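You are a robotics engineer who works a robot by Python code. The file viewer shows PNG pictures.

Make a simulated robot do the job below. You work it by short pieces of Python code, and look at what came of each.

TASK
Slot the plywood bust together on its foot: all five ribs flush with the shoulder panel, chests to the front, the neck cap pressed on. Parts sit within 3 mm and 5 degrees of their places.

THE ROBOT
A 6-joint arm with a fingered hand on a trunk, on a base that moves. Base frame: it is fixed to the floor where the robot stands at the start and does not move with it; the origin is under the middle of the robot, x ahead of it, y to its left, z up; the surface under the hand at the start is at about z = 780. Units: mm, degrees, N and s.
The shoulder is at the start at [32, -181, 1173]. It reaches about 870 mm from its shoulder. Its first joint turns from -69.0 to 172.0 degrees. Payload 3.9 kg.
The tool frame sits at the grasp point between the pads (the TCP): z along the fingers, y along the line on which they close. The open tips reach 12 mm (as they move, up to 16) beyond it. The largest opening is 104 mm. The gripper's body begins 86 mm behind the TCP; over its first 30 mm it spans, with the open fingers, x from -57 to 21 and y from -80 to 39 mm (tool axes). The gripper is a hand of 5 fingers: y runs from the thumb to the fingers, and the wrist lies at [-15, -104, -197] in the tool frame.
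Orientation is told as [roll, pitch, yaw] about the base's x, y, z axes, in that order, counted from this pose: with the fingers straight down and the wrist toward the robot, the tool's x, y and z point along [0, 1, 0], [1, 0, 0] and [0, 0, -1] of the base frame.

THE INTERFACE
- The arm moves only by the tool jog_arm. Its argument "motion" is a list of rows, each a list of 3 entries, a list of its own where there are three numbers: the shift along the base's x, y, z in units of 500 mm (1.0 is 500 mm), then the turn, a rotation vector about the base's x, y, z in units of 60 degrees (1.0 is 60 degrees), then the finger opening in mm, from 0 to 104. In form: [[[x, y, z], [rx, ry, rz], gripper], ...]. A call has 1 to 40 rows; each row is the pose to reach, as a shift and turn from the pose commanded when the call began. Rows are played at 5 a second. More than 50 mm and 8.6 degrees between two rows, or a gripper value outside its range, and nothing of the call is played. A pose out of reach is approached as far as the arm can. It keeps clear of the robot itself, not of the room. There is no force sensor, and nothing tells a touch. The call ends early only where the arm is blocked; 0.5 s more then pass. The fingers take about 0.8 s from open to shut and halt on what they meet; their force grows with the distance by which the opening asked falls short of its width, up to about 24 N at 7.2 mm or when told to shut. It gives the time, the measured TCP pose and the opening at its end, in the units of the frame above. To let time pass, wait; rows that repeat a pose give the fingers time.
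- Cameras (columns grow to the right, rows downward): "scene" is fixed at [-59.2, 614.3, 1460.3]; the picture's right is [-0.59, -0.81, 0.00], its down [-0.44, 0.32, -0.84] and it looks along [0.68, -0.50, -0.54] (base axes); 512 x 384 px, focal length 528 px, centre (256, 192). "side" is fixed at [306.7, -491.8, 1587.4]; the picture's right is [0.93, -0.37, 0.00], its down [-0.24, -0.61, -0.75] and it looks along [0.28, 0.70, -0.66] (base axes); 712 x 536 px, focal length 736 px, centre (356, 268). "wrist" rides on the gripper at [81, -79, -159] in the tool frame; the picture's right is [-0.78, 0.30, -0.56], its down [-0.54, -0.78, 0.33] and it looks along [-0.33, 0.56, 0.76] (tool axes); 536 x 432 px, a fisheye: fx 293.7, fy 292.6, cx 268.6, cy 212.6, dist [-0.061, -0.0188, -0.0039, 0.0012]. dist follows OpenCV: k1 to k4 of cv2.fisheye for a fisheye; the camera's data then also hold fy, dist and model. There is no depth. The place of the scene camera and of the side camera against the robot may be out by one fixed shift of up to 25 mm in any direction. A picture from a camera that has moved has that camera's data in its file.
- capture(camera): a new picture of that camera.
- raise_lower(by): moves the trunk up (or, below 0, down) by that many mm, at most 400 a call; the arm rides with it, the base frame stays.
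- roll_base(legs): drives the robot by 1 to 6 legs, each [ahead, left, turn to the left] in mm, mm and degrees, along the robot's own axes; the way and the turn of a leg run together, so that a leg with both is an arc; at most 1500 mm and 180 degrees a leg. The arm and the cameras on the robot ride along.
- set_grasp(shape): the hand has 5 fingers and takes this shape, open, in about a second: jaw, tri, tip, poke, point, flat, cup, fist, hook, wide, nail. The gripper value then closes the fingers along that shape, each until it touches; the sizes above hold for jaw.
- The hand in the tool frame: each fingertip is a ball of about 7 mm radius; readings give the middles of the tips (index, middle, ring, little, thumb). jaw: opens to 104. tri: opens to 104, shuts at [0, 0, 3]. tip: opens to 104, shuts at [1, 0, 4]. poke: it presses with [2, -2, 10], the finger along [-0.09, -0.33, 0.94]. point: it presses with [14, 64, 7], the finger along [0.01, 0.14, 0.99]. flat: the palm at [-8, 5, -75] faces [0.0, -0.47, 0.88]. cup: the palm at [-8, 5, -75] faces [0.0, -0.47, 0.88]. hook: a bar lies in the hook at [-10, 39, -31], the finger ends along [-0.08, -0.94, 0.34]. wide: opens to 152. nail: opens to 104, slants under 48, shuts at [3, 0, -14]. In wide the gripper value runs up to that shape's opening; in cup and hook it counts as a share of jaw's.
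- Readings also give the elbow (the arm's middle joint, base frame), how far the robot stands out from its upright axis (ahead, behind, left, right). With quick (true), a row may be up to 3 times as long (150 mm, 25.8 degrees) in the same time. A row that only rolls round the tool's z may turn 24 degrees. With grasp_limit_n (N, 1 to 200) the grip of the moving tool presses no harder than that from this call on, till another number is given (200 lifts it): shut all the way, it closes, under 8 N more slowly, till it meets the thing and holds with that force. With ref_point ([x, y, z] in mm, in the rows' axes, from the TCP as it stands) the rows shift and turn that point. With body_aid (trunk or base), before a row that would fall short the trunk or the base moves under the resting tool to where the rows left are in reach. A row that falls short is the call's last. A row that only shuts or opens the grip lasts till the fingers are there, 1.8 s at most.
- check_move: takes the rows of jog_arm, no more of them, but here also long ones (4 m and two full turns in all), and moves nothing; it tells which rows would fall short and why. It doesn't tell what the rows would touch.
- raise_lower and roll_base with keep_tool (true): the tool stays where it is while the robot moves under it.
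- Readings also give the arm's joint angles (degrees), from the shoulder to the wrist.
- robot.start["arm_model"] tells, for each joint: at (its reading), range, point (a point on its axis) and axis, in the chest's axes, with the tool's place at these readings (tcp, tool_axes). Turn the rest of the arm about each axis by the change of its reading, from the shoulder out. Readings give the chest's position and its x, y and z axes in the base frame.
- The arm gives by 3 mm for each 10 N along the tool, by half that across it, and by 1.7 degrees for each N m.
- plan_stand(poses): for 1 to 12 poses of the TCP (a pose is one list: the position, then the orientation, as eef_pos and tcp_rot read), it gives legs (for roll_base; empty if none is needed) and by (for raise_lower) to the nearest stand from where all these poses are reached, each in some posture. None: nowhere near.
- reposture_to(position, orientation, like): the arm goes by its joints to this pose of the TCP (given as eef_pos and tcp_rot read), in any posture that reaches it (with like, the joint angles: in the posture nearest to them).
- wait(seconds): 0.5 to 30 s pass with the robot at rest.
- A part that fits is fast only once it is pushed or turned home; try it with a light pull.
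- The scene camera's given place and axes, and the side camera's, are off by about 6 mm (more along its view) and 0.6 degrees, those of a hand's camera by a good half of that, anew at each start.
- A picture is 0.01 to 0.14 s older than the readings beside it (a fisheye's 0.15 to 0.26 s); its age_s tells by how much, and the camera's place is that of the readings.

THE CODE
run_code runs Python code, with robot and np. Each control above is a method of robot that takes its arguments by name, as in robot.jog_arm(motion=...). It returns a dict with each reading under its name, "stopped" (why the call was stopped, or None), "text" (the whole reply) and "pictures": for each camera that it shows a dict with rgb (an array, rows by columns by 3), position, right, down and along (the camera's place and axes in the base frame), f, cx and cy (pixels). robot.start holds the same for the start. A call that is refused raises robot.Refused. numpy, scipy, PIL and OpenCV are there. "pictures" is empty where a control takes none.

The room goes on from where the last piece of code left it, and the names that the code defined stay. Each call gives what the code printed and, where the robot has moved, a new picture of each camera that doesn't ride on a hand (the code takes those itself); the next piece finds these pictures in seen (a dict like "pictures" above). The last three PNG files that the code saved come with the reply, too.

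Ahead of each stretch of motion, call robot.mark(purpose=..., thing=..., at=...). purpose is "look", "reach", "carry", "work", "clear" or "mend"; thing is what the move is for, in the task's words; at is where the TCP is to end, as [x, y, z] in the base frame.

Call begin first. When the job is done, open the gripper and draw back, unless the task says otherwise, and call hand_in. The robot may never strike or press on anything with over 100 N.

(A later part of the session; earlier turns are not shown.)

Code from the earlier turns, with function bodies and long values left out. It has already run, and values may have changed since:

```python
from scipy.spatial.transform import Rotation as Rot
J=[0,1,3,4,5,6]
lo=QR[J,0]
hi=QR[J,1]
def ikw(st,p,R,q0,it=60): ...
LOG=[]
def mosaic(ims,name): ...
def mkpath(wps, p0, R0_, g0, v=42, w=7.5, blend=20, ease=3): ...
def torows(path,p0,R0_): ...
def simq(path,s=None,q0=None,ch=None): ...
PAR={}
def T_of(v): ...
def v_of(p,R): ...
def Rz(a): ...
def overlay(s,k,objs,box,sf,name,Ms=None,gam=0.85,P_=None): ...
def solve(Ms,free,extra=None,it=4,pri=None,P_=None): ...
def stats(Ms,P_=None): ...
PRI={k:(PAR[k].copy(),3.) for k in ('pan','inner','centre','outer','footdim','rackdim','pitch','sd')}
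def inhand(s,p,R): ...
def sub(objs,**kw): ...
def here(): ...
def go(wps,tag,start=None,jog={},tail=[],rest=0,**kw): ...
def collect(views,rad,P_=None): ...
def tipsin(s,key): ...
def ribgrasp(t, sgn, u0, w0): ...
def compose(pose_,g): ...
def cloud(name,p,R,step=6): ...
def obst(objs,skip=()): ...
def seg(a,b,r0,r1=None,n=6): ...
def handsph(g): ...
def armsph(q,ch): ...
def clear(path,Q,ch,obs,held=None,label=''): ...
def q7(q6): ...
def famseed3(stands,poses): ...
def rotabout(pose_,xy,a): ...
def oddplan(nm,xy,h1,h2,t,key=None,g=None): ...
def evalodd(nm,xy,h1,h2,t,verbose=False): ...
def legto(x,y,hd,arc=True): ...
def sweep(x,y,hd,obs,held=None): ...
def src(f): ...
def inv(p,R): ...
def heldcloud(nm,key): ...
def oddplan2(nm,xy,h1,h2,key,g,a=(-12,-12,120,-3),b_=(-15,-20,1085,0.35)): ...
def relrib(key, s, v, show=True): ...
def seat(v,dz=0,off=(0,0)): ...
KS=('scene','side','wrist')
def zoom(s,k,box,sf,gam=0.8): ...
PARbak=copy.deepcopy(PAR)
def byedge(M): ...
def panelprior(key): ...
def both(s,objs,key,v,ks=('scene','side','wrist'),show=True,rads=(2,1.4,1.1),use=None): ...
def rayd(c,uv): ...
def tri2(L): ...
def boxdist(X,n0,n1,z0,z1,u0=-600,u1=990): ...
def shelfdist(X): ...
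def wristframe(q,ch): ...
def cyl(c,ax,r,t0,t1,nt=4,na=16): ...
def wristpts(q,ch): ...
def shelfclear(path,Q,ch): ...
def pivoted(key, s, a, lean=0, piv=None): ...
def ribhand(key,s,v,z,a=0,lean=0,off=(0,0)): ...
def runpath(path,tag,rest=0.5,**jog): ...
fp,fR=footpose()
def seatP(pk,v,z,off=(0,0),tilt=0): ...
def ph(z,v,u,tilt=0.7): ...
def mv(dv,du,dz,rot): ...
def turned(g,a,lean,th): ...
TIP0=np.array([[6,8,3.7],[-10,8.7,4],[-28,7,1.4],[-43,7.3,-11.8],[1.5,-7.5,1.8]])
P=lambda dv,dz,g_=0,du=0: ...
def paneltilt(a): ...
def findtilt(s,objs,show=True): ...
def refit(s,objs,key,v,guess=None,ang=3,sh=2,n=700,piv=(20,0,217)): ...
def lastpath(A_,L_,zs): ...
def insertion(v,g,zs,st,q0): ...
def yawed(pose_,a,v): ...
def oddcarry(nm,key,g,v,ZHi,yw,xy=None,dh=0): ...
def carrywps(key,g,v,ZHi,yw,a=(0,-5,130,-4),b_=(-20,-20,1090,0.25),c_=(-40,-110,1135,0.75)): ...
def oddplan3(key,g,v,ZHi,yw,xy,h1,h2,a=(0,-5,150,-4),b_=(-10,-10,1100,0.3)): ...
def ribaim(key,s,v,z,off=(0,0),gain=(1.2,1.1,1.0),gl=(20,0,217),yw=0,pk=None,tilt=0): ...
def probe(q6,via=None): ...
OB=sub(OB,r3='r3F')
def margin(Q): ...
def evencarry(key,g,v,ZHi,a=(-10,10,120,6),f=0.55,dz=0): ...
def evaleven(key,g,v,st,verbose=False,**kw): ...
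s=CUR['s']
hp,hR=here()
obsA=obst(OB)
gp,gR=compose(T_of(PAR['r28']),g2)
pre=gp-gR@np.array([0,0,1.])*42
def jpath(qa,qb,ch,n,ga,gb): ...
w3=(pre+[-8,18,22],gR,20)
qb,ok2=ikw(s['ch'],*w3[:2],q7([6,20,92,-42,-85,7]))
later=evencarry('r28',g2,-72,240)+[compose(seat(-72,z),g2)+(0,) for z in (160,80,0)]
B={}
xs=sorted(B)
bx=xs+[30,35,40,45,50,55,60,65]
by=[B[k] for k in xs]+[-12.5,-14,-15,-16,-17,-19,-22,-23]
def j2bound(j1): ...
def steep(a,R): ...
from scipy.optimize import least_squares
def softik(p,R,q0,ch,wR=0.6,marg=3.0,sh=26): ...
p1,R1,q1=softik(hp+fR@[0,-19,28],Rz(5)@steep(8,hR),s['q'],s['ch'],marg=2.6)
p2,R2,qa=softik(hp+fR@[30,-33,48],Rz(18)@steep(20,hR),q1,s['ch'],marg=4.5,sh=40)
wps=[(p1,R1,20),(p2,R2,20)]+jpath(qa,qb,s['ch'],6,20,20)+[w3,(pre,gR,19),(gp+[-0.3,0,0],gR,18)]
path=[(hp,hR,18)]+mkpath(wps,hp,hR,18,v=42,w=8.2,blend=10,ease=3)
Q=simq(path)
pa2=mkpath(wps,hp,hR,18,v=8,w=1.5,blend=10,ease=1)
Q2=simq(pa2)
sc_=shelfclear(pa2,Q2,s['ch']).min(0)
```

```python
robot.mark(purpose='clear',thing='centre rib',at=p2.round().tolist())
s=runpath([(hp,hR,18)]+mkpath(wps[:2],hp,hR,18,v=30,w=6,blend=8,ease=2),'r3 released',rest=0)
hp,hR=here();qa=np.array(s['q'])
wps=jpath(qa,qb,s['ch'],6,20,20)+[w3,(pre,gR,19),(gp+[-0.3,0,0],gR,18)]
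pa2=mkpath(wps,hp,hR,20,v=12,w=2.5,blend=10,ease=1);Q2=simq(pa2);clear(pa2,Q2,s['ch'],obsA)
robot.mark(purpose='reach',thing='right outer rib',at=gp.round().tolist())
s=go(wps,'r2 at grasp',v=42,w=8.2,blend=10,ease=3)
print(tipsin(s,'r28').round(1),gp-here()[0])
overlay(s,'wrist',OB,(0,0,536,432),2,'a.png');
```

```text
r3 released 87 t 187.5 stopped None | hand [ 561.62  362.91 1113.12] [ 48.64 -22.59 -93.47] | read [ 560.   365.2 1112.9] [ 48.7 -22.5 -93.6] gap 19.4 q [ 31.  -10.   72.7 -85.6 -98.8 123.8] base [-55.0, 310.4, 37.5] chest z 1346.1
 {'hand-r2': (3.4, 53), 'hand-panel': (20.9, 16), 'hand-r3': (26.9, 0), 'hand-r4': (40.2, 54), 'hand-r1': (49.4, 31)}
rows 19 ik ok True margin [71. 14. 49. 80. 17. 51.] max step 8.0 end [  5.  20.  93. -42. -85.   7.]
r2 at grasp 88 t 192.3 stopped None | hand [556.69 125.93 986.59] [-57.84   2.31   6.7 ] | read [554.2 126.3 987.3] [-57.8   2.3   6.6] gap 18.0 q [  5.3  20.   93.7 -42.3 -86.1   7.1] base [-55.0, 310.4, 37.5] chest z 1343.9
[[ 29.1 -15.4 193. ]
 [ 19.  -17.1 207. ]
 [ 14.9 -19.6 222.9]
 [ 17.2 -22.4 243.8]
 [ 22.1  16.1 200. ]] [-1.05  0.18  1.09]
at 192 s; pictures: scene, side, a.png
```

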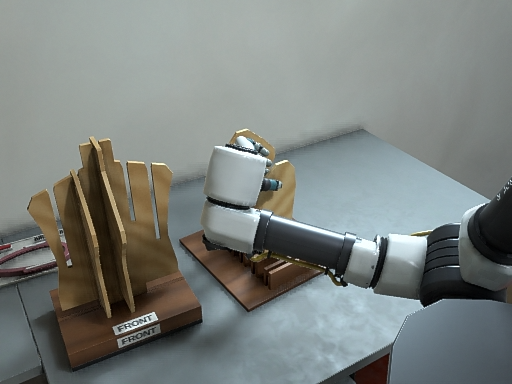

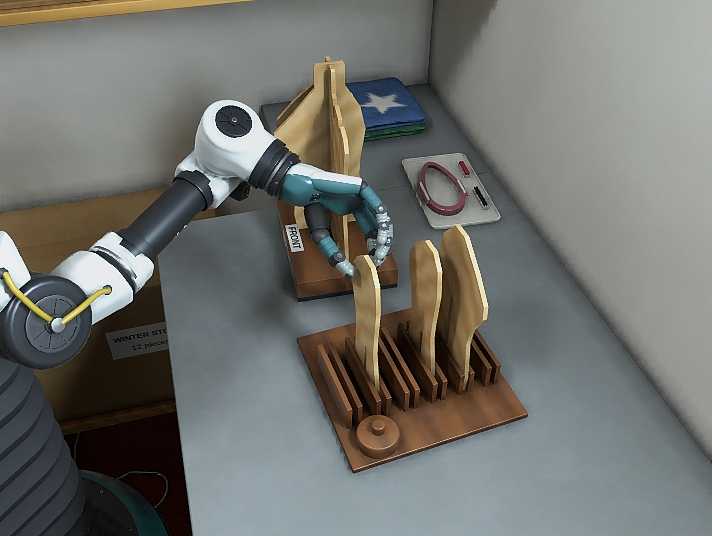

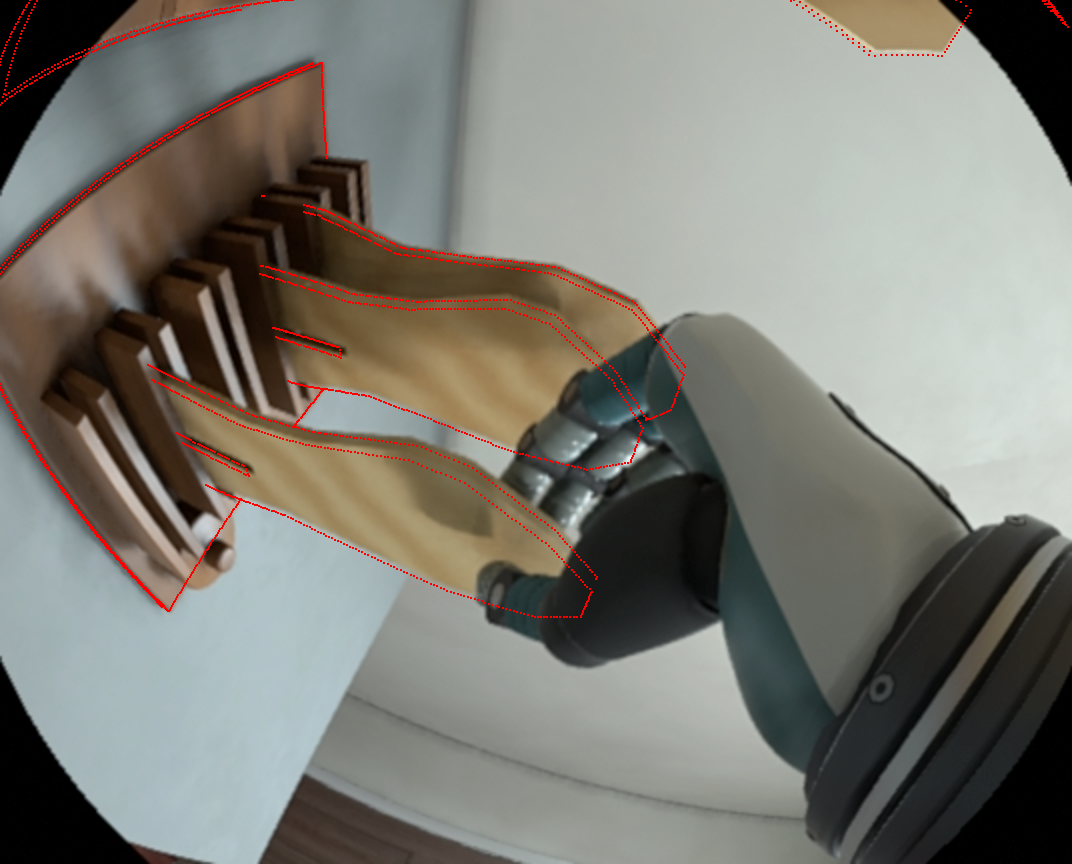

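```python
PAR['h_r2']=v_of(*inhand(s,*T_of(PAR['r28'])));g2=inv(*T_of(PAR['h_r2']))
wps=evencarry('r28',g2,-72,250,dz=5);hp,hR=here()
path=[(hp,hR,0)]+mkpath(wps,hp,hR,0,v=36,w=7,blend=25,ease=4);Q=simq(path);print(len(path),margin(Q),Q[-1].round())
pa=mkpath(wps,hp,hR,0,v=12,w=2.5,blend=25,ease=1);clear(pa[5:],simq(pa)[5:],s['ch'],obst(OB,skip=('r2',)),cloud('r2',*T_of(PAR['h_r2'])))
robot.mark(purpose='carry',thing='right outer rib',at=compose(seat(-72,0),g2)[0].round().tolist())
s=runpath(path,'r2 over slot',rest=0.9)
O2=sub(OB,r2='h_r2');G2=(24,0,200)
o=refit(s,O2,'h_r2',-72,None,ang=8,sh=2,n=3000,piv=G2)
mosaic([overlay(s,'wrist',o,(0,0,400,350),2,None,gam=0.7),overlay(s,'side',o,(240,0,420,200),3.5,None)],'a.png')
overlay(s,'scene',o,(50,0,300,230),3.5,'b.png');
```

```text
20 -0.27940594251102385 [ 30.  46. 130.  39. -86. -44.   1.]
 {'part-panel': (21.7, 39), 'part-r4': (58.5, 17), 'part-r3': (66.0, 39), 'hand-r4': (68.5, 0)}
r2 over slot 89 t 199.0 stopped None | hand [ 576.94  325.55 1291.63] [-58.16   2.18  88.78] | read [ 575.7  327.  1293.4] [-58.    1.9  88.7] gap 3.0 q [ 29.9  45.3 131.3  38.  -87.1 -44.3] base [-55.0, 310.4, 37.5] chest z 1343.9
89 in panel frame: bottom [-16.7   4.6 254. ] w130 [ -5.6   1.8 383.5] w220 [  2.1  -0.1 473.1] rot [ 1.11  4.92 -2.71] | panel tilt [ 0.16 -0.03  0.1 ]
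in hand [150.08  18.99 131.16 156.48  18.   -84.24] tips [[27.0, -8.4, 189.9], [18.1, -8.8, 203.6], [10.3, -7.6, 220.9], [13.7, -12.4, 240.4], [21.7, 9.0, 197.0]]
at 199 s; pictures: scene, side, a.png, b.png
```

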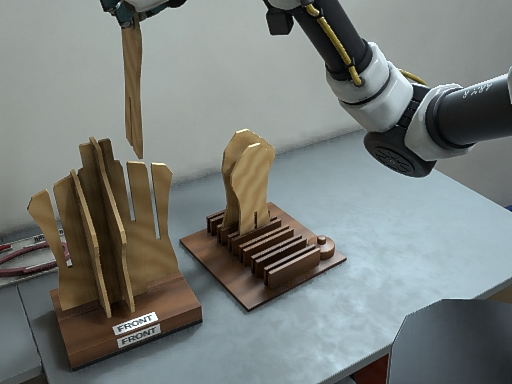

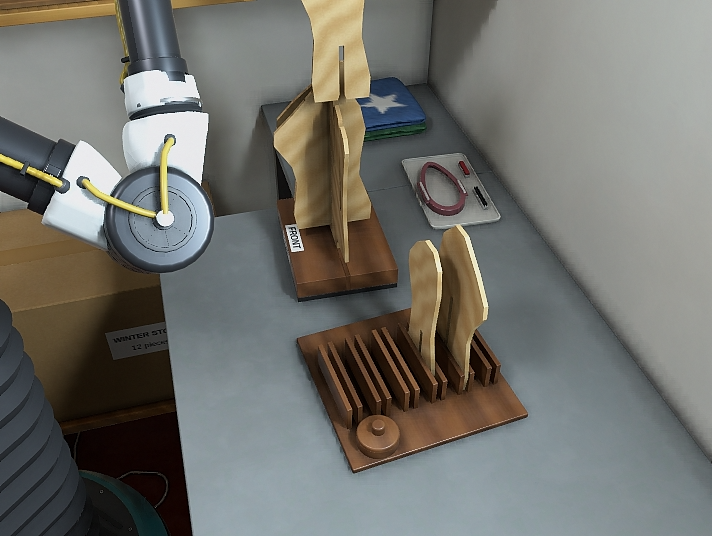

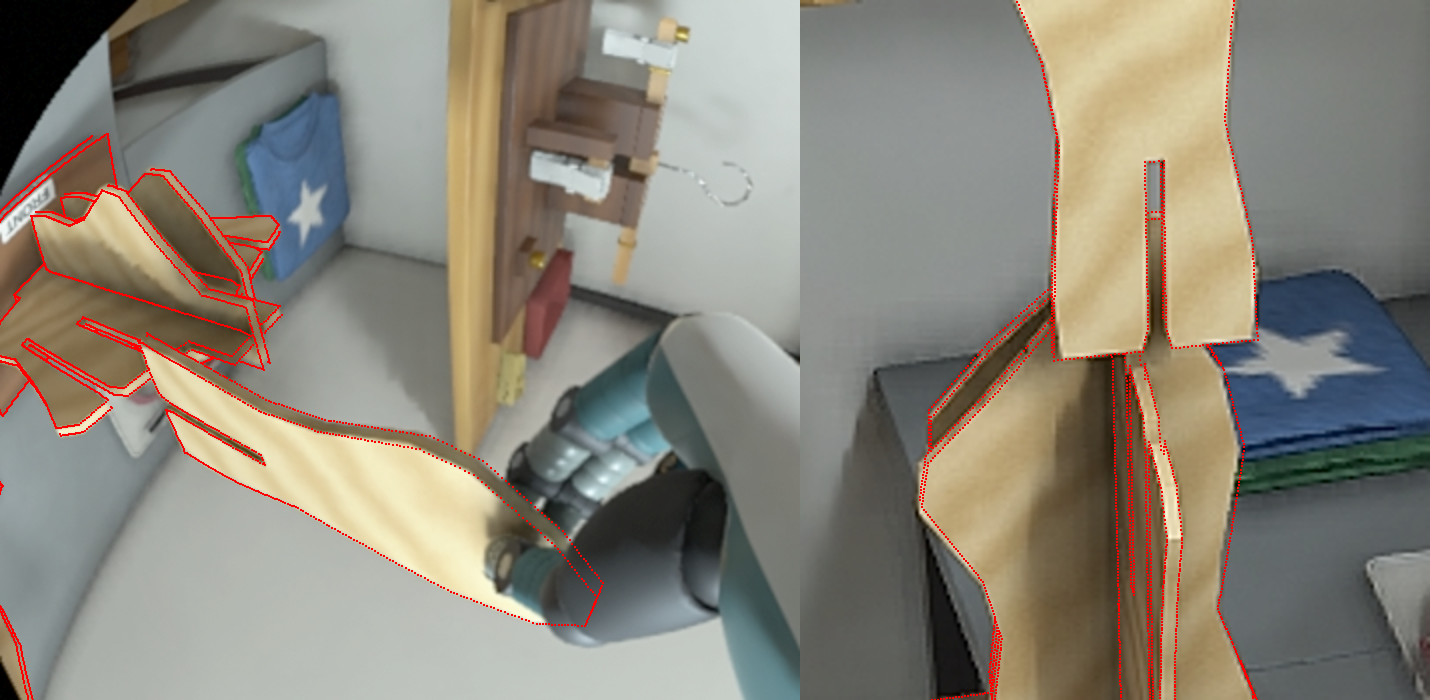

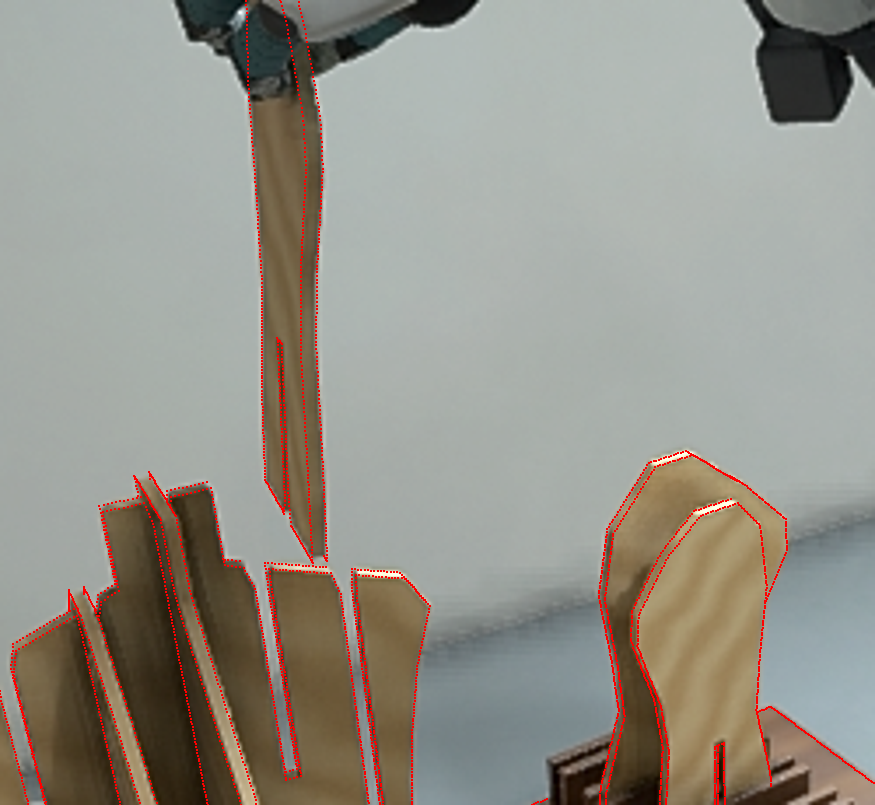

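```python
a=ribaim('h_r2',s,-72,235,gl=G2,gain=(1.15,1.0,1.0),pk='panel_%d'%s['i'])
s=go([a],'r2 above slot',v=8,w=1.3,ease=2,rest=1.0)
o=refit(s,O2,'h_r2',-72,None,ang=2.5,sh=2,n=600,piv=G2)
mosaic([overlay(s,'wrist',o,(0,110,180,260),3.5,None,gam=0.7),overlay(s,'scene',o,(110,100,190,200),6,None),overlay(s,'side',o,(305,50,385,150),6,None)],'a.png')
```

```text
rows 6 ik ok True margin [ 96.  67.  14. 124.  24. 122.] max step 1.0 end [ 31.  44. 129.  40. -91. -50.]
r2 above slot 90 t 201.7 stopped None | hand [ 573.61  325.75 1274.09] [-56.08   7.32  91.64] | read [ 574.3  326.  1274.3] [-56.1   7.2  91.8] gap 1.2 q [ 30.3  44.  130.1  40.3 -91.  -49.5] base [-55.0, 310.4, 37.5] chest z 1343.9
90 in panel frame: bottom [ -3.2  -0.7 234.1] w130 [ -2.   -0.7 364.1] w220 [ -1.2  -0.8 454.1] rot [0.02 0.53 2.4 ] | panel tilt [ 0.19 -0.04  0.14]
in hand [148.98  23.62 132.34 155.16  15.49 -82.95] tips [[27.2, -8.3, 190.1], [18.3, -8.5, 203.8], [10.5, -7.3, 221.1], [13.7, -12.6, 240.5], [21.9, 8.8, 199.1]]
at 202 s; pictures: scene, side, a.png
```

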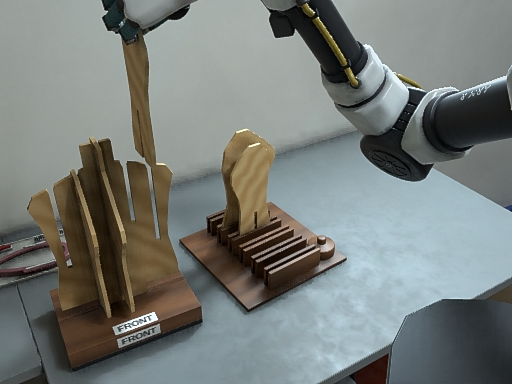

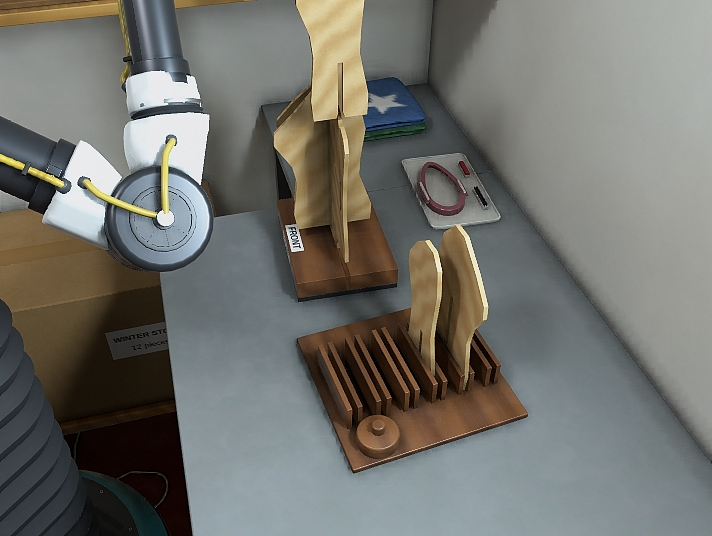

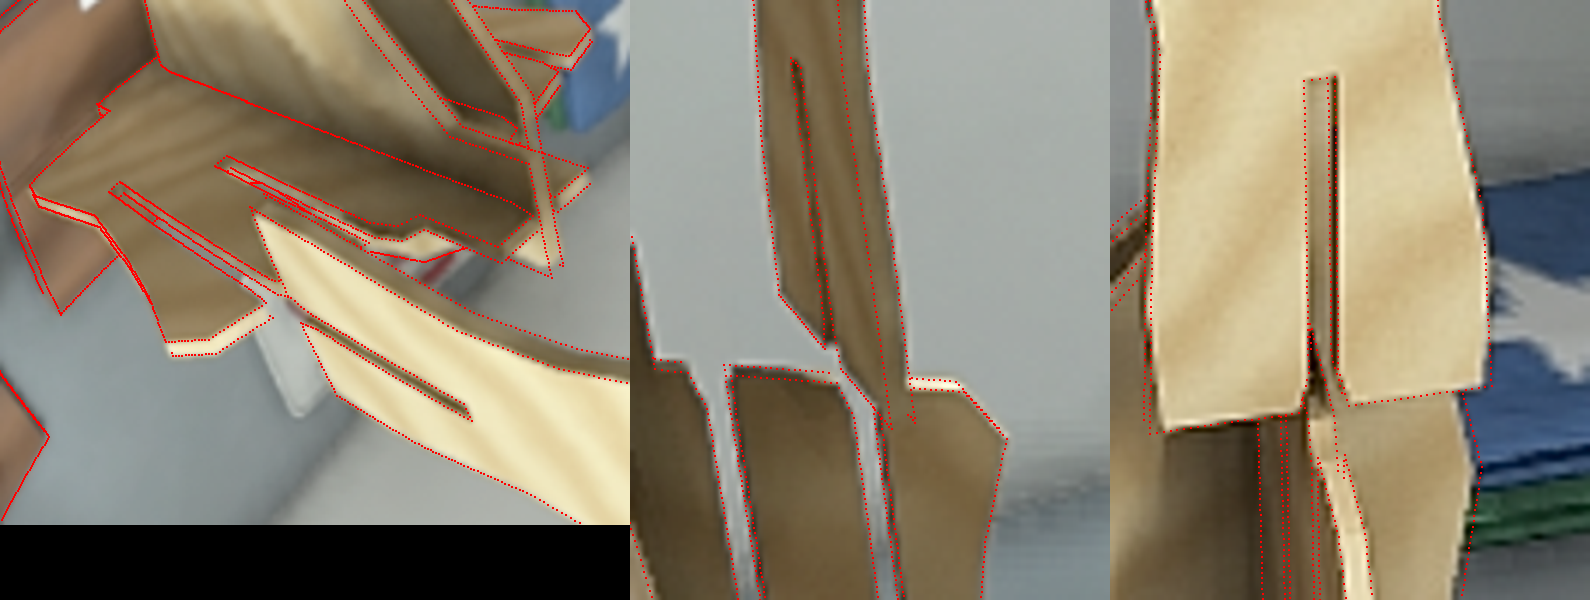

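```python
pk='panel_%d'%s['i'];kw=dict(gl=G2,gain=(0.9,1,0.7),pk=pk,tilt=0.15,off=(-0.5,0))
path=[ribaim('h_r2',s,-72,z,**kw) for z in (233,231,226,219,209,196,182,169,159,154)]
s=runpath(path,'r2 at 154',rest=0.6)
o=refit(s,O2,'h_r2',-72,None,ang=2,sh=2,n=500,piv=G2)
mosaic([overlay(s,'wrist',o,(0,90,220,280),3,None,gam=0.7),overlay(s,'scene',o,(110,110,200,230),5,None),overlay(s,'side',o,(295,60,395,190),4.6,None)],'a.png')
```

```text
r2 at 154 91 t 204.6 stopped None | hand [ 576.39  325.13 1193.93] [-56.05   7.99  90.26] | read [ 575.   326.3 1195.8] [-56.1   7.9  90.2] gap 0.7 q [ 17.   40.4 129.8  30.7 -81.1 -51.3] base [-55.0, 310.4, 37.5] chest z 1343.8
91 in panel frame: bottom [  0.2  -3.3 153.5] w130 [ -0.8  -0.8 283.5] w220 [ -1.5   1.  373.5] rot [-1.11 -0.42  1.04] | panel tilt [ 0.2  -0.04  0.14]
in hand [151.82  22.91 129.31 154.42  15.04 -84.67] tips [[27.5, -7.9, 190.1], [18.6, -8.7, 204.1], [11.8, -8.0, 220.8], [14.7, -12.6, 240.9], [22.1, 8.5, 199.1]]
at 205 s; pictures: scene, side, a.png
```

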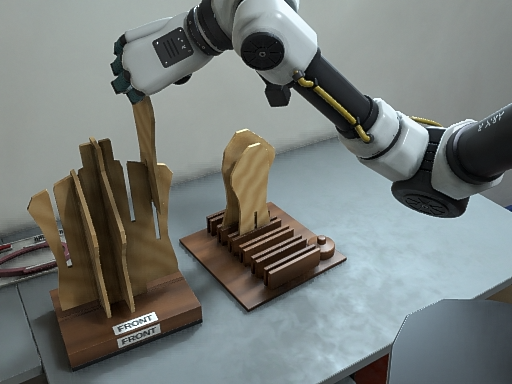

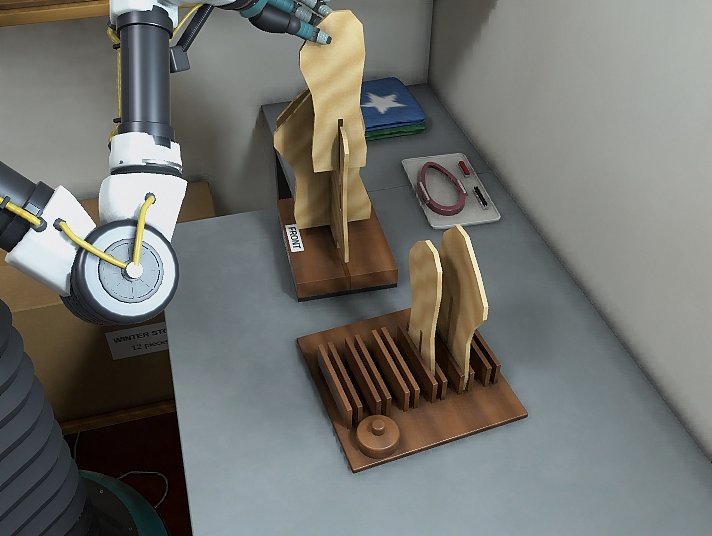

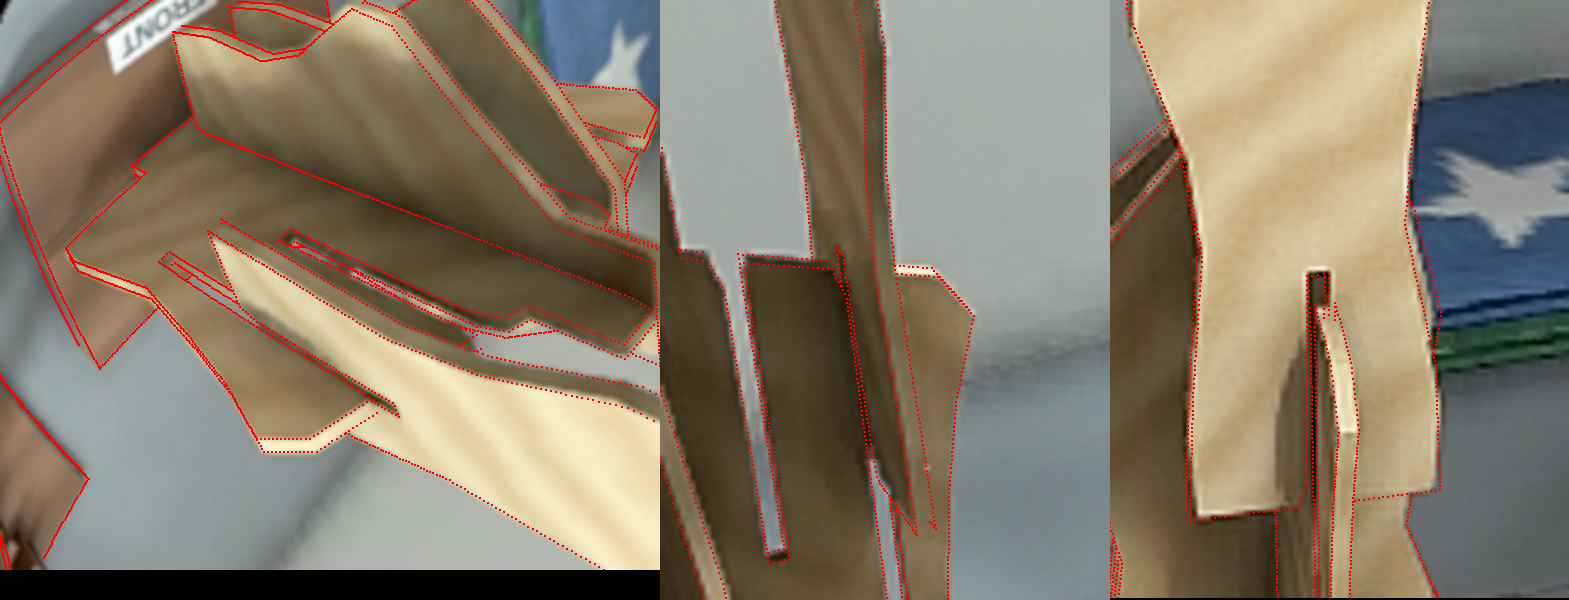

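```python
pk='panel_%d'%s['i'];kw=dict(gl=G2,gain=(0.5,1,0.7),pk=pk)
path=[ribaim('h_r2',s,-72,z,tilt=tl,off=(0,tl*3.49),**kw) for z,tl in ((151,-0.5),(146,0),(138,0.3),(127,0.5),(114,0.7),(101,0.8),(91,0.9),(85.5,0.9))]
s=runpath(path,'r2 at 85',rest=0.5)
o=refit(s,O2,'h_r2',-72,None,ang=2,sh=2,n=500,piv=G2)
mosaic([overlay(s,'wrist',o,(0,90,220,280),3,None,gam=0.7),overlay(s,'scene',o,(110,130,200,270),4.2,None),overlay(s,'side',o,(295,80,395,230),4,None)],'a.png')
```

```text
r2 at 85 92 t 207.2 stopped None | hand [ 575.73  324.05 1126.32] [-58.24   8.02  89.16] | read [ 576.4  325.7 1126.5] [-58.2   7.8  89.4] gap 0.7 q [  6.8  34.8 127.   21.5 -69.7 -55.2] base [-55.0, 310.4, 37.5] chest z 1343.8
92 in panel frame: bottom [ 0.1  2.8 85.4] w130 [ -0.    1.3 215.4] w220 [ -0.1   0.3 305.4] rot [ 0.66 -0.07  0.53] | panel tilt [ 0.22 -0.02  0.12]
in hand [152.44  23.29 128.53 154.12  14.91 -84.92] tips [[27.3, -8.0, 190.2], [18.4, -8.8, 204.1], [11.7, -8.1, 220.9], [14.7, -12.7, 240.9], [22.0, 8.5, 199.2]]
at 207 s; pictures: scene, side, a.png
```

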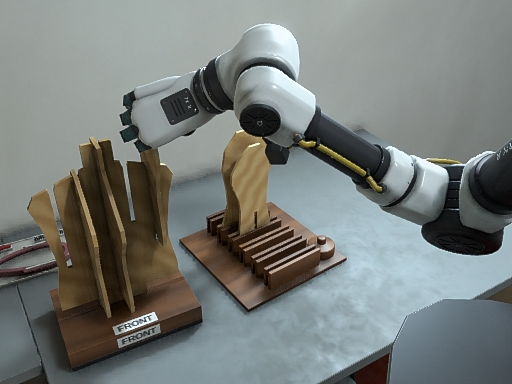

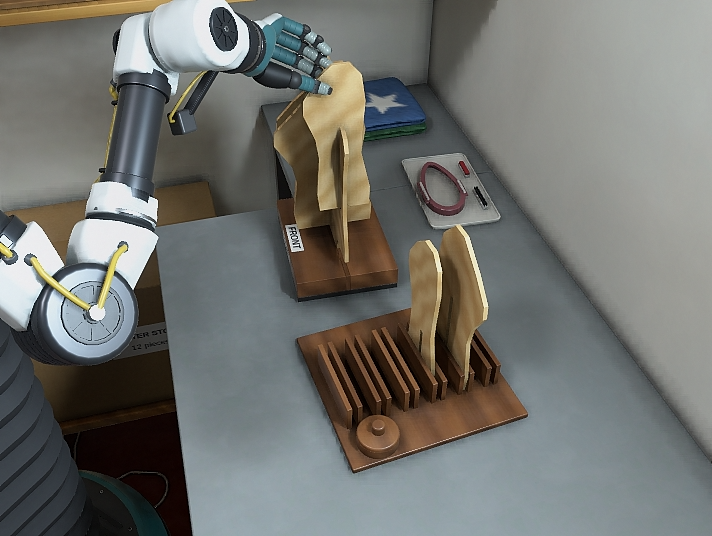

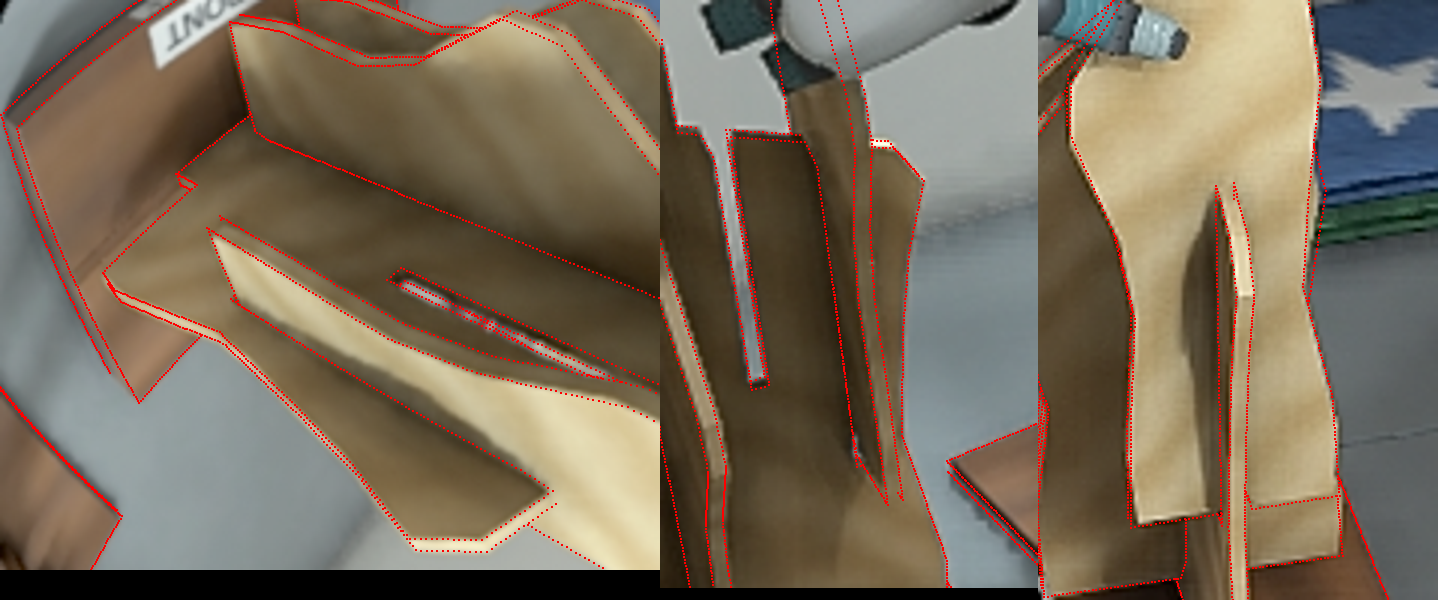

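```python
pk='panel_%d'%s['i'];kw=dict(gl=G2,gain=(0.5,1,0.7),pk=pk,tilt=0.25,off=(0,0.1))
path=[ribaim('h_r2',s,-72,z,**kw) for z in (85,84,81,77,73)]
s=runpath(path,'r2 at 73',rest=0.5)
o=refit(s,O2,'h_r2',-72,None,ang=1.5,sh=2,n=400,piv=G2)
```

```text
r2 at 73 93 t 209.1 stopped None | hand [ 576.81  324.53 1112.82] [-57.8    8.35  88.75] | read [ 574.6  325.3 1113.5] [-57.8   8.2  88.8] gap 1.2 q [  6.1  32.7 126.1  19.9 -69.3 -56.4] base [-55.0, 310.4, 37.5] chest z 1345.6
93 in panel frame: bottom [-1.3  3.  72.2] w130 [ -0.5  -0.4 202.2] w220 [  0.1  -2.7 292.1] rot [1.5  0.35 0.17] | panel tilt [ 0.01 -0.01  0.03]
in hand [150.74  25.41 130.55 154.27  15.41 -83.19] tips [[26.3, -8.2, 190.5], [16.9, -9.7, 206.4], [10.4, -8.4, 220.4], [12.9, -13.6, 241.0], [20.9, 8.1, 199.7]]
at 209 s; pictures: scene, side
```

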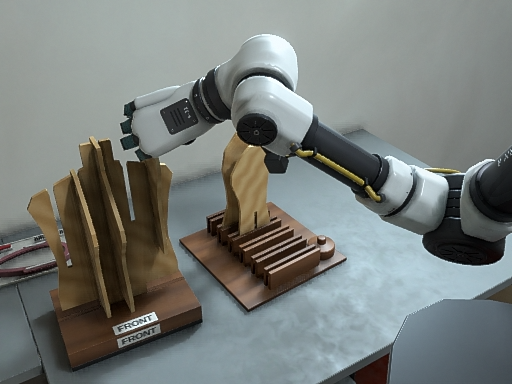

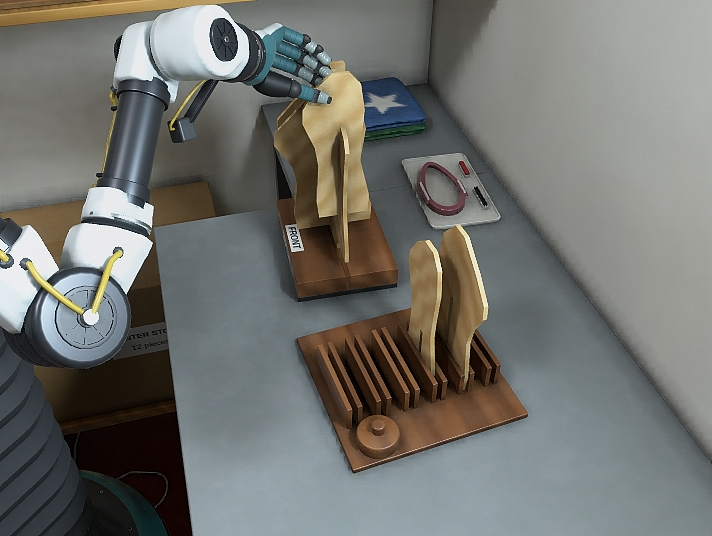

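```python
def refit0(s,objs,key,v,prev,rads=(2.2,1.6,1.2)):
    PAR[key]=PAR[prev].copy() if isinstance(prev,str) else prev.copy();PAR['d_%d'%s['i']]=PRI['d_%d'%s['i']][0].copy()
    o=findtilt(s,objs,False);o,Ms=both(s,o,key,v,rads=rads);name=[a for a,b in objs if b==key][0]
    stats([M for M in Ms if M['name']==name]);print('in hand',PAR[key],'tips',tipsin(s,key).round(1).tolist());PAR[key+'%d'%s['i']]=PAR[key].copy();return o
o=refit0(s,O2,'h_r2',-72,'h_r292')
mosaic([overlay(s,'wrist',o,(0,90,260,310),2.7,None,gam=0.7),overlay(s,'scene',o,(110,130,200,270),4.2,None),overlay(s,'side',o,(295,55,395,235),3.4,None)],'a.png')
```

```text
93 in panel frame: bottom [-0.3  1.  72.7] w130 [ -0.2  -0.8 202.6] w220 [ -0.2  -2.  292.6] rot [0.77 0.02 0.26] | panel tilt [ 0.01 -0.02  0.04]
93 scene r2 n55 0.37; 93 side r2 n88 0.59; 93 wrist r2 n171 0.36
in hand [151.52  24.73 128.72 153.91  15.02 -84.29] tips [[26.9, -8.1, 189.8], [17.7, -9.4, 205.8], [11.3, -8.0, 219.9], [14.1, -13.2, 240.4], [21.6, 8.3, 198.9]]
at 209 s; pictures: a.png
```

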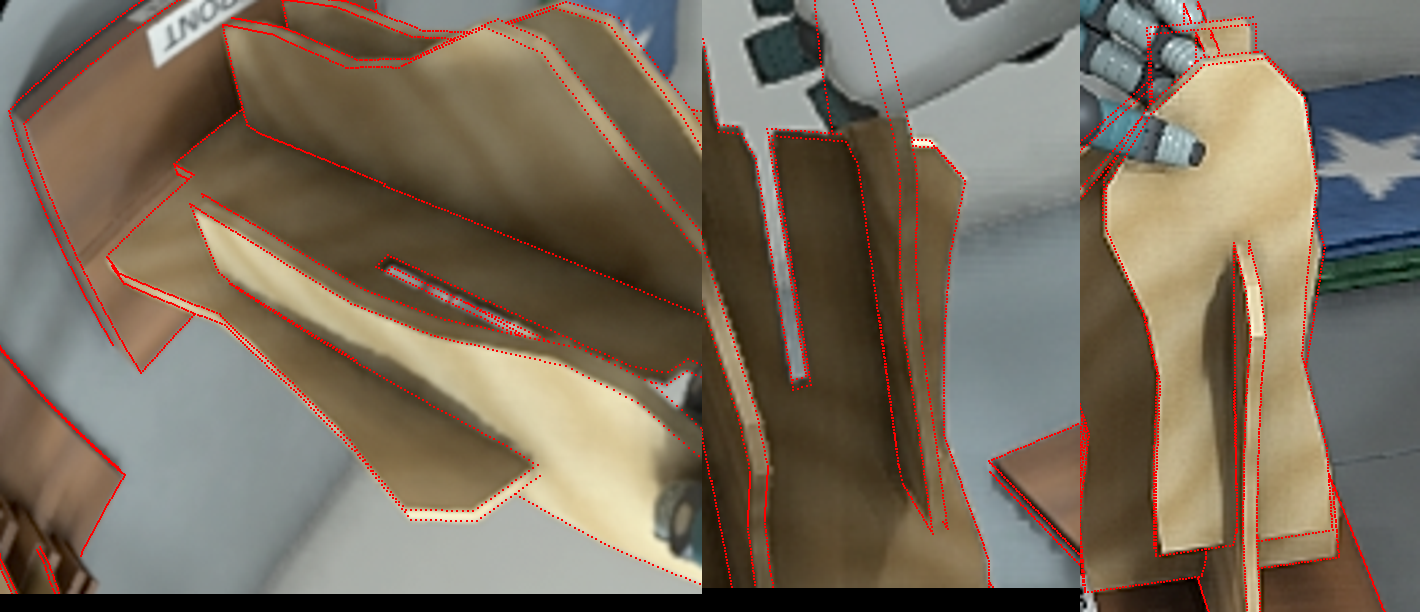

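```python
views=[(LOG[88],k,OB) for k in ('wrist','side')]+[(LOG[57],k,sub(OB,r1='r1F',r3='r38')) for k in ('side',)]
free=['outer','r28','d_88']
for i in (89,90,91,92,93):
    views+=[(LOG[i],k,sub(OB,r2='h_r2%d'%i,panel='panel_%d'%i)) for k in KS];free+=['h_r2%d'%i,'d_%d'%i]
c0=PAR['outer'].copy();cm=c0.copy().reshape(-1,2);cm[7:9,1]=227;sg=np.full(cm.shape,1.2)
pr=dict(PRI);pr['outer']=(cm.ravel(),sg.ravel());pr['r28']=(PAR['r28']+[0,0,1.5,0,0,0],[.5,.5,1,.2,.2,.3])
for rad in (2.2,1.6,1.2):
    Ms=collect([(si,k,o_,['r2','panel']) for si,k,o_ in views],rad);sv=solve(Ms,free,None,3,pr)
stats([M for M in Ms if M['name']=='r2']);print(PAR['outer'].round(1).tolist(),PAR['r28'])
dz=PAR['r28'][2]-PARbak['r28'][2];PAR['r48'][2]=PARbak['r48'][2]+dz
o=refit0(s,O2,'h_r2',-72,'h_r293')
g=inv(*T_of(PAR['h_r2']));th=(g[0]+g[1]@s['tips'][4])*[1,0,1]
zs=(69,62,52,41,30,20,12,6,1,-1.5)
path=[compose(seatP('panel_93',-72,z),turned(g,-float(np.interp(z,[15,50],[7,0])),0,th))+(0,) for z in zs]
Q=simq(path);print(Q[-1].round(),margin(Q));clear(path,Q,s['ch'],obst(O2));gg=turned(g,-7,0,th);print((gg[0]+s['tips']@gg[1].T).round(1).tolist())
print(robot.check_move(motion=torows(path,*here()))['text'][:100])
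```

```text
88 wrist r2 n186 0.30; 88 side r2 n102 0.18; 57 side r2 n97 0.18; 89 scene r2 n119 0.27; 89 side r2 n86 0.20; 89 wrist r2 n266 0.26; 90 scene r2 n115 0.20; 90 side r2 n79 0.17; 90 wrist r2 n248 0.25; 91 scene r2 n78 0.21; 91 side r2 n88 0.21; 91 wrist r2 n221 0.26; 92 scene r2 n65 0.25; 92 side r2 n82 0.20; 92 wrist r2 n184 0.24; 93 scene r2 n51 0.25; 93 side r2 n88 0.24; 93 wrist r2 n190 0.26
[38.5, 0.0, 39.2, 43.7, 34.5, 89.5, 38.3, 120.8, 53.3, 161.2, 51.5, 181.3, 32.7, 209.4, 11.3, 226.6, -12.2, 226.6, -27.4, 209.6, -32.4, 171.5, -28.2, 129.3, -25.7, 91.4, -36.2, 42.7, -38.7, 0.0] [555.71  98.79 788.18  -0.07   0.08  89.83]
93 in panel frame: bottom [ 0.   1.2 73.8] w130 [ -0.2  -0.7 203.8] w220 [ -0.4  -2.  293.8] rot [ 0.84 -0.1   0.17] | panel tilt [ 0.02 -0.03  0.06]
93 scene r2 n51 0.25; 93 side r2 n89 0.23; 93 wrist r2 n191 0.26
in hand [150.56  24.28 128.32 154.06  15.03 -84.26] tips [[26.9, -8.0, 188.7], [17.7, -9.3, 204.8], [11.3, -7.9, 218.8], [14.0, -13.0, 239.4], [21.6, 8.4, 197.9]]
[ -2.  24. 117.  10. -51. -64.   1.] 6.57540969215007
 {'hand-panel': (5.0, 9), 'hand-r3': (24.3, 9), 'hand-r1': (60.3, 9)}
[[25.7, -8.0, 188.2], [18.5, -9.3, 205.2], [13.9, -7.9, 219.9], [19.1, -13.0, 240.0], [21.6, 8.4, 197.9]]
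every row is in reach
fingertips at the last pose, as now bent (base frame): [[577.0, 331.0, 1030.0]
at 209 s; pictures: scene, side
```

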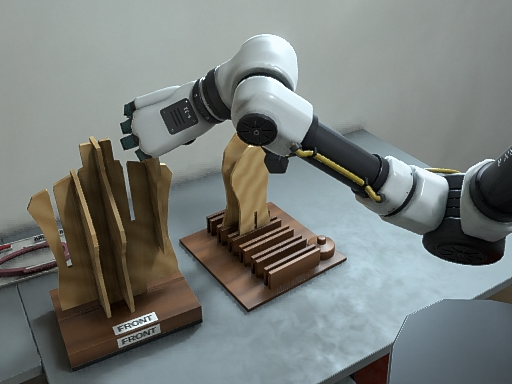

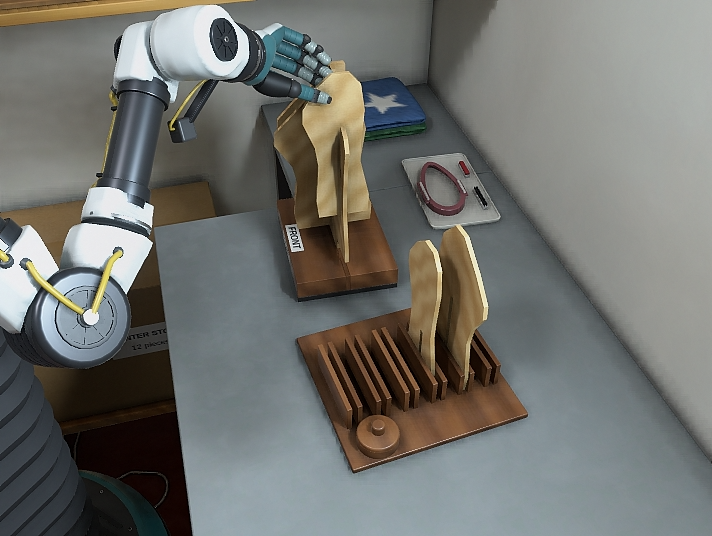

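```python
s=runpath(path,'r2 home',rest=0.5)
o=refit0(s,O2,'h_r2',-72,v_of(*inv(*gg)))
mosaic([overlay(s,'wrist',o,(0,60,330,340),2.2,None,gam=0.7),overlay(s,'scene',o,(110,140,210,320),3.4,None),overlay(s,'side',o,(290,95,390,275),3.4,None)],'a.png')
```

```text
r2 home 94 t 212.4 stopped None | hand [ 576.35  323.51 1036.32] [-63.81   8.62  88.  ] | read [ 575.1  324.3 1038.6] [-63.7   8.5  88. ] gap 1.2 q [ -2.6  24.6 118.5   9.8 -51.2 -63.3] base [-55.0, 310.4, 37.5] chest z 1344.7
94 in panel frame: bottom [ 0.4  0.4 -0.1] w130 [  0.5  -1.1 129.9] w220 [  0.5  -2.2 219.9] rot [0.66 0.03 0.79] | panel tilt [-0.1   0.21  0.14]
94 scene r2 n44 0.25; 94 side r2 n86 0.21; 94 wrist r2 n187 0.26
in hand [162.32  27.24 110.7  148.63  13.93 -92.01] tips [[25.9, -8.1, 187.6], [17.4, -9.7, 204.1], [13.4, -8.3, 221.2], [18.5, -13.1, 239.4], [21.8, 8.3, 197.3]]
at 212 s; pictures: scene, side, a.png
```

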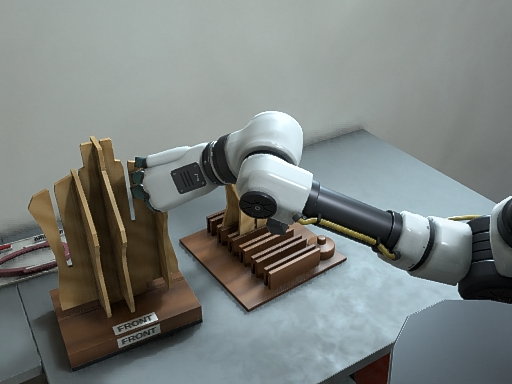

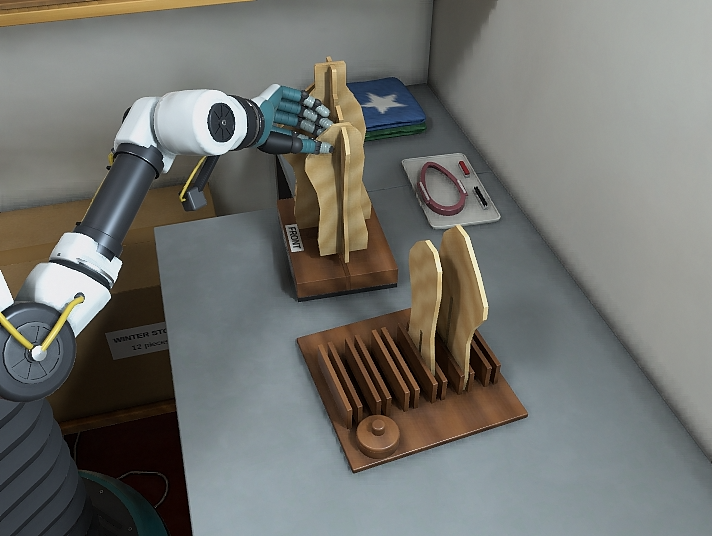

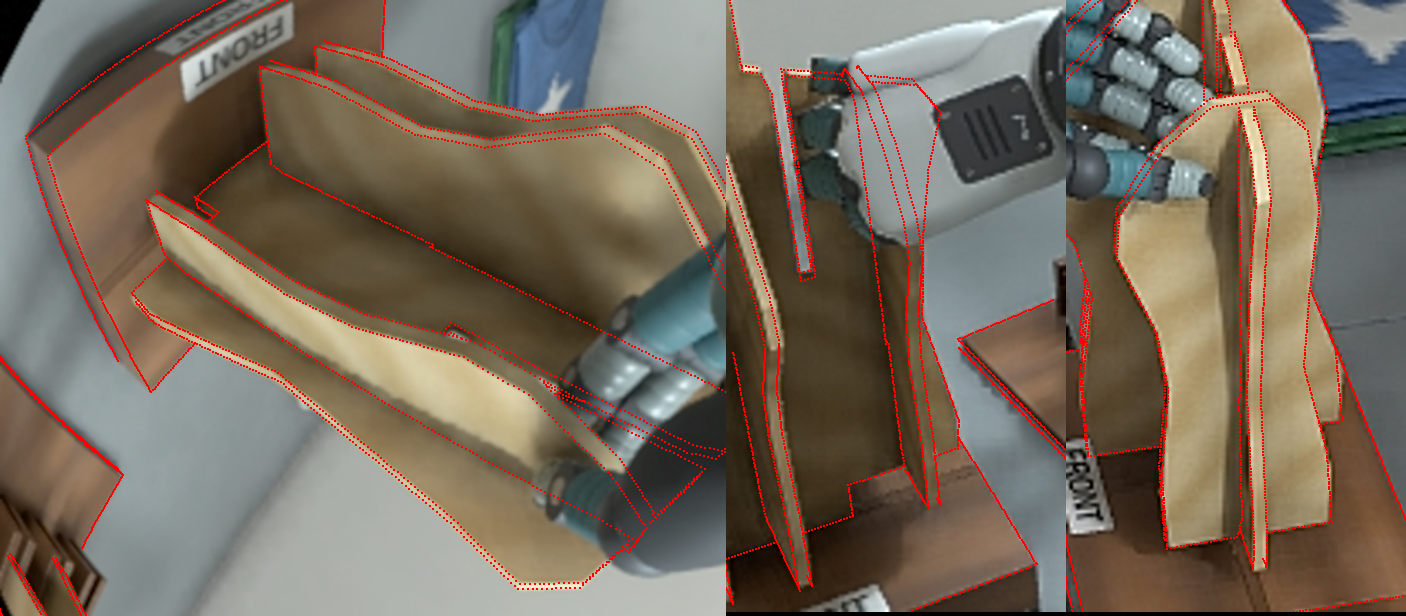

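```python
PAR['r2F']=v_of(*seat(-72,0));OB=sub(OB,r2='r2F');obsA=obst(OB);obs5=obst(OB,skip=('r5',))
def handclear(pose_,g_,obs):
    H=handsph(g_);X=pose_[0]+H[:,:3]@pose_[1].T;return {n:round(float((T.query(X)[0]-H[:,3]).min()),1) for n,T in obs.items() if (T.query(X)[0]-H[:,3]).min()<25}
for t in (45,52,60):
    for u0,w0 in ((21,218),(26,218),(31,214)):
        g=ribgrasp(t,1,u0,w0);print(t,u0,w0,'seat',handclear(compose(seat(-36,0),g),0,obs5),'open',handclear(compose(seat(-36,0,(2,0)),g),13,obs5),'rack',handclear(compose(T_of(PAR['r58']),g),17,obs5),(g[0]+TIP0@g[1].T)[[0,1,2,4]][:,[0,2]].round().tolist())
```

```text
45 21 218 seat {'panel': 4.5, 'r2': 6.0, 'r3': 0.0} open {'panel': 4.5, 'r2': 1.7, 'r3': -0.4} rack {'r4': 9.6} [[14.0, 221.0], [25.0, 209.0], [40.0, 198.0], [19.0, 217.0]]
45 26 218 seat {'panel': 9.5, 'r2': 7.4, 'r3': 3.2} open {'panel': 9.4, 'r2': 3.8, 'r3': 2.0} rack {'r4': 12.0} [[19.0, 221.0], [30.0, 209.0], [45.0, 198.0], [24.0, 217.0]]
45 31 214 seat {'panel': 14.6, 'r2': 8.1, 'r3': 3.5} open {'panel': 14.6, 'r2': 4.7, 'r3': 2.4} rack {'r4': 12.7} [[24.0, 217.0], [35.0, 205.0], [50.0, 194.0], [29.0, 213.0]]
52 21 218 seat {'panel': 5.0, 'r2': 5.5, 'r3': -0.3} open {'panel': 5.0, 'r2': 1.0, 'r3': -0.8} rack {'r4': 9.6} [[14.0, 221.0], [24.0, 209.0], [37.0, 196.0], [19.0, 217.0]]
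52 26 218 seat {'panel': 9.9, 'r2': 6.7, 'r3': 3.2} open {'panel': 10.0, 'r2': 2.9, 'r3': 2.0} rack {'r4': 11.9} [[19.0, 221.0], [29.0, 209.0], [42.0, 196.0], [24.0, 217.0]]
52 31 214 seat {'panel': 15.0, 'r2': 7.6, 'r3': 3.5} open {'panel': 14.9, 'r2': 3.9, 'r3': 2.4} rack {'r4': 12.7} [[24.0, 217.0], [34.0, 205.0], [47.0, 192.0], [29.0, 213.0]]
60 21 218 seat {'panel': 5.7, 'r2': 4.0, 'r3': -1.2} open {'panel': 5.8, 'r2': -0.6, 'r3': -1.7} rack {'r4': 9.2} [[15.0, 222.0], [23.0, 209.0], [34.0, 194.0], [19.0, 217.0]]
60 26 218 seat {'panel': 10.6, 'r2': 5.8, 'r3': 2.3} open {'panel': 10.7, 'r2': 1.9, 'r3': 1.8} rack {'r4': 11.5} [[20.0, 222.0], [28.0, 209.0], [39.0, 194.0], [24.0, 217.0]]
60 31 214 seat {'panel': 15.5, 'r2': 6.9, 'r3': 3.2} open {'panel': 15.5, 'r2': 3.1, 'r3': 2.1} rack {'r4': 12.6} [[25.0, 218.0], [33.0, 205.0], [44.0, 190.0], [29.0, 213.0]]
at 212 s; pictures: none, as the robot has not moved
```

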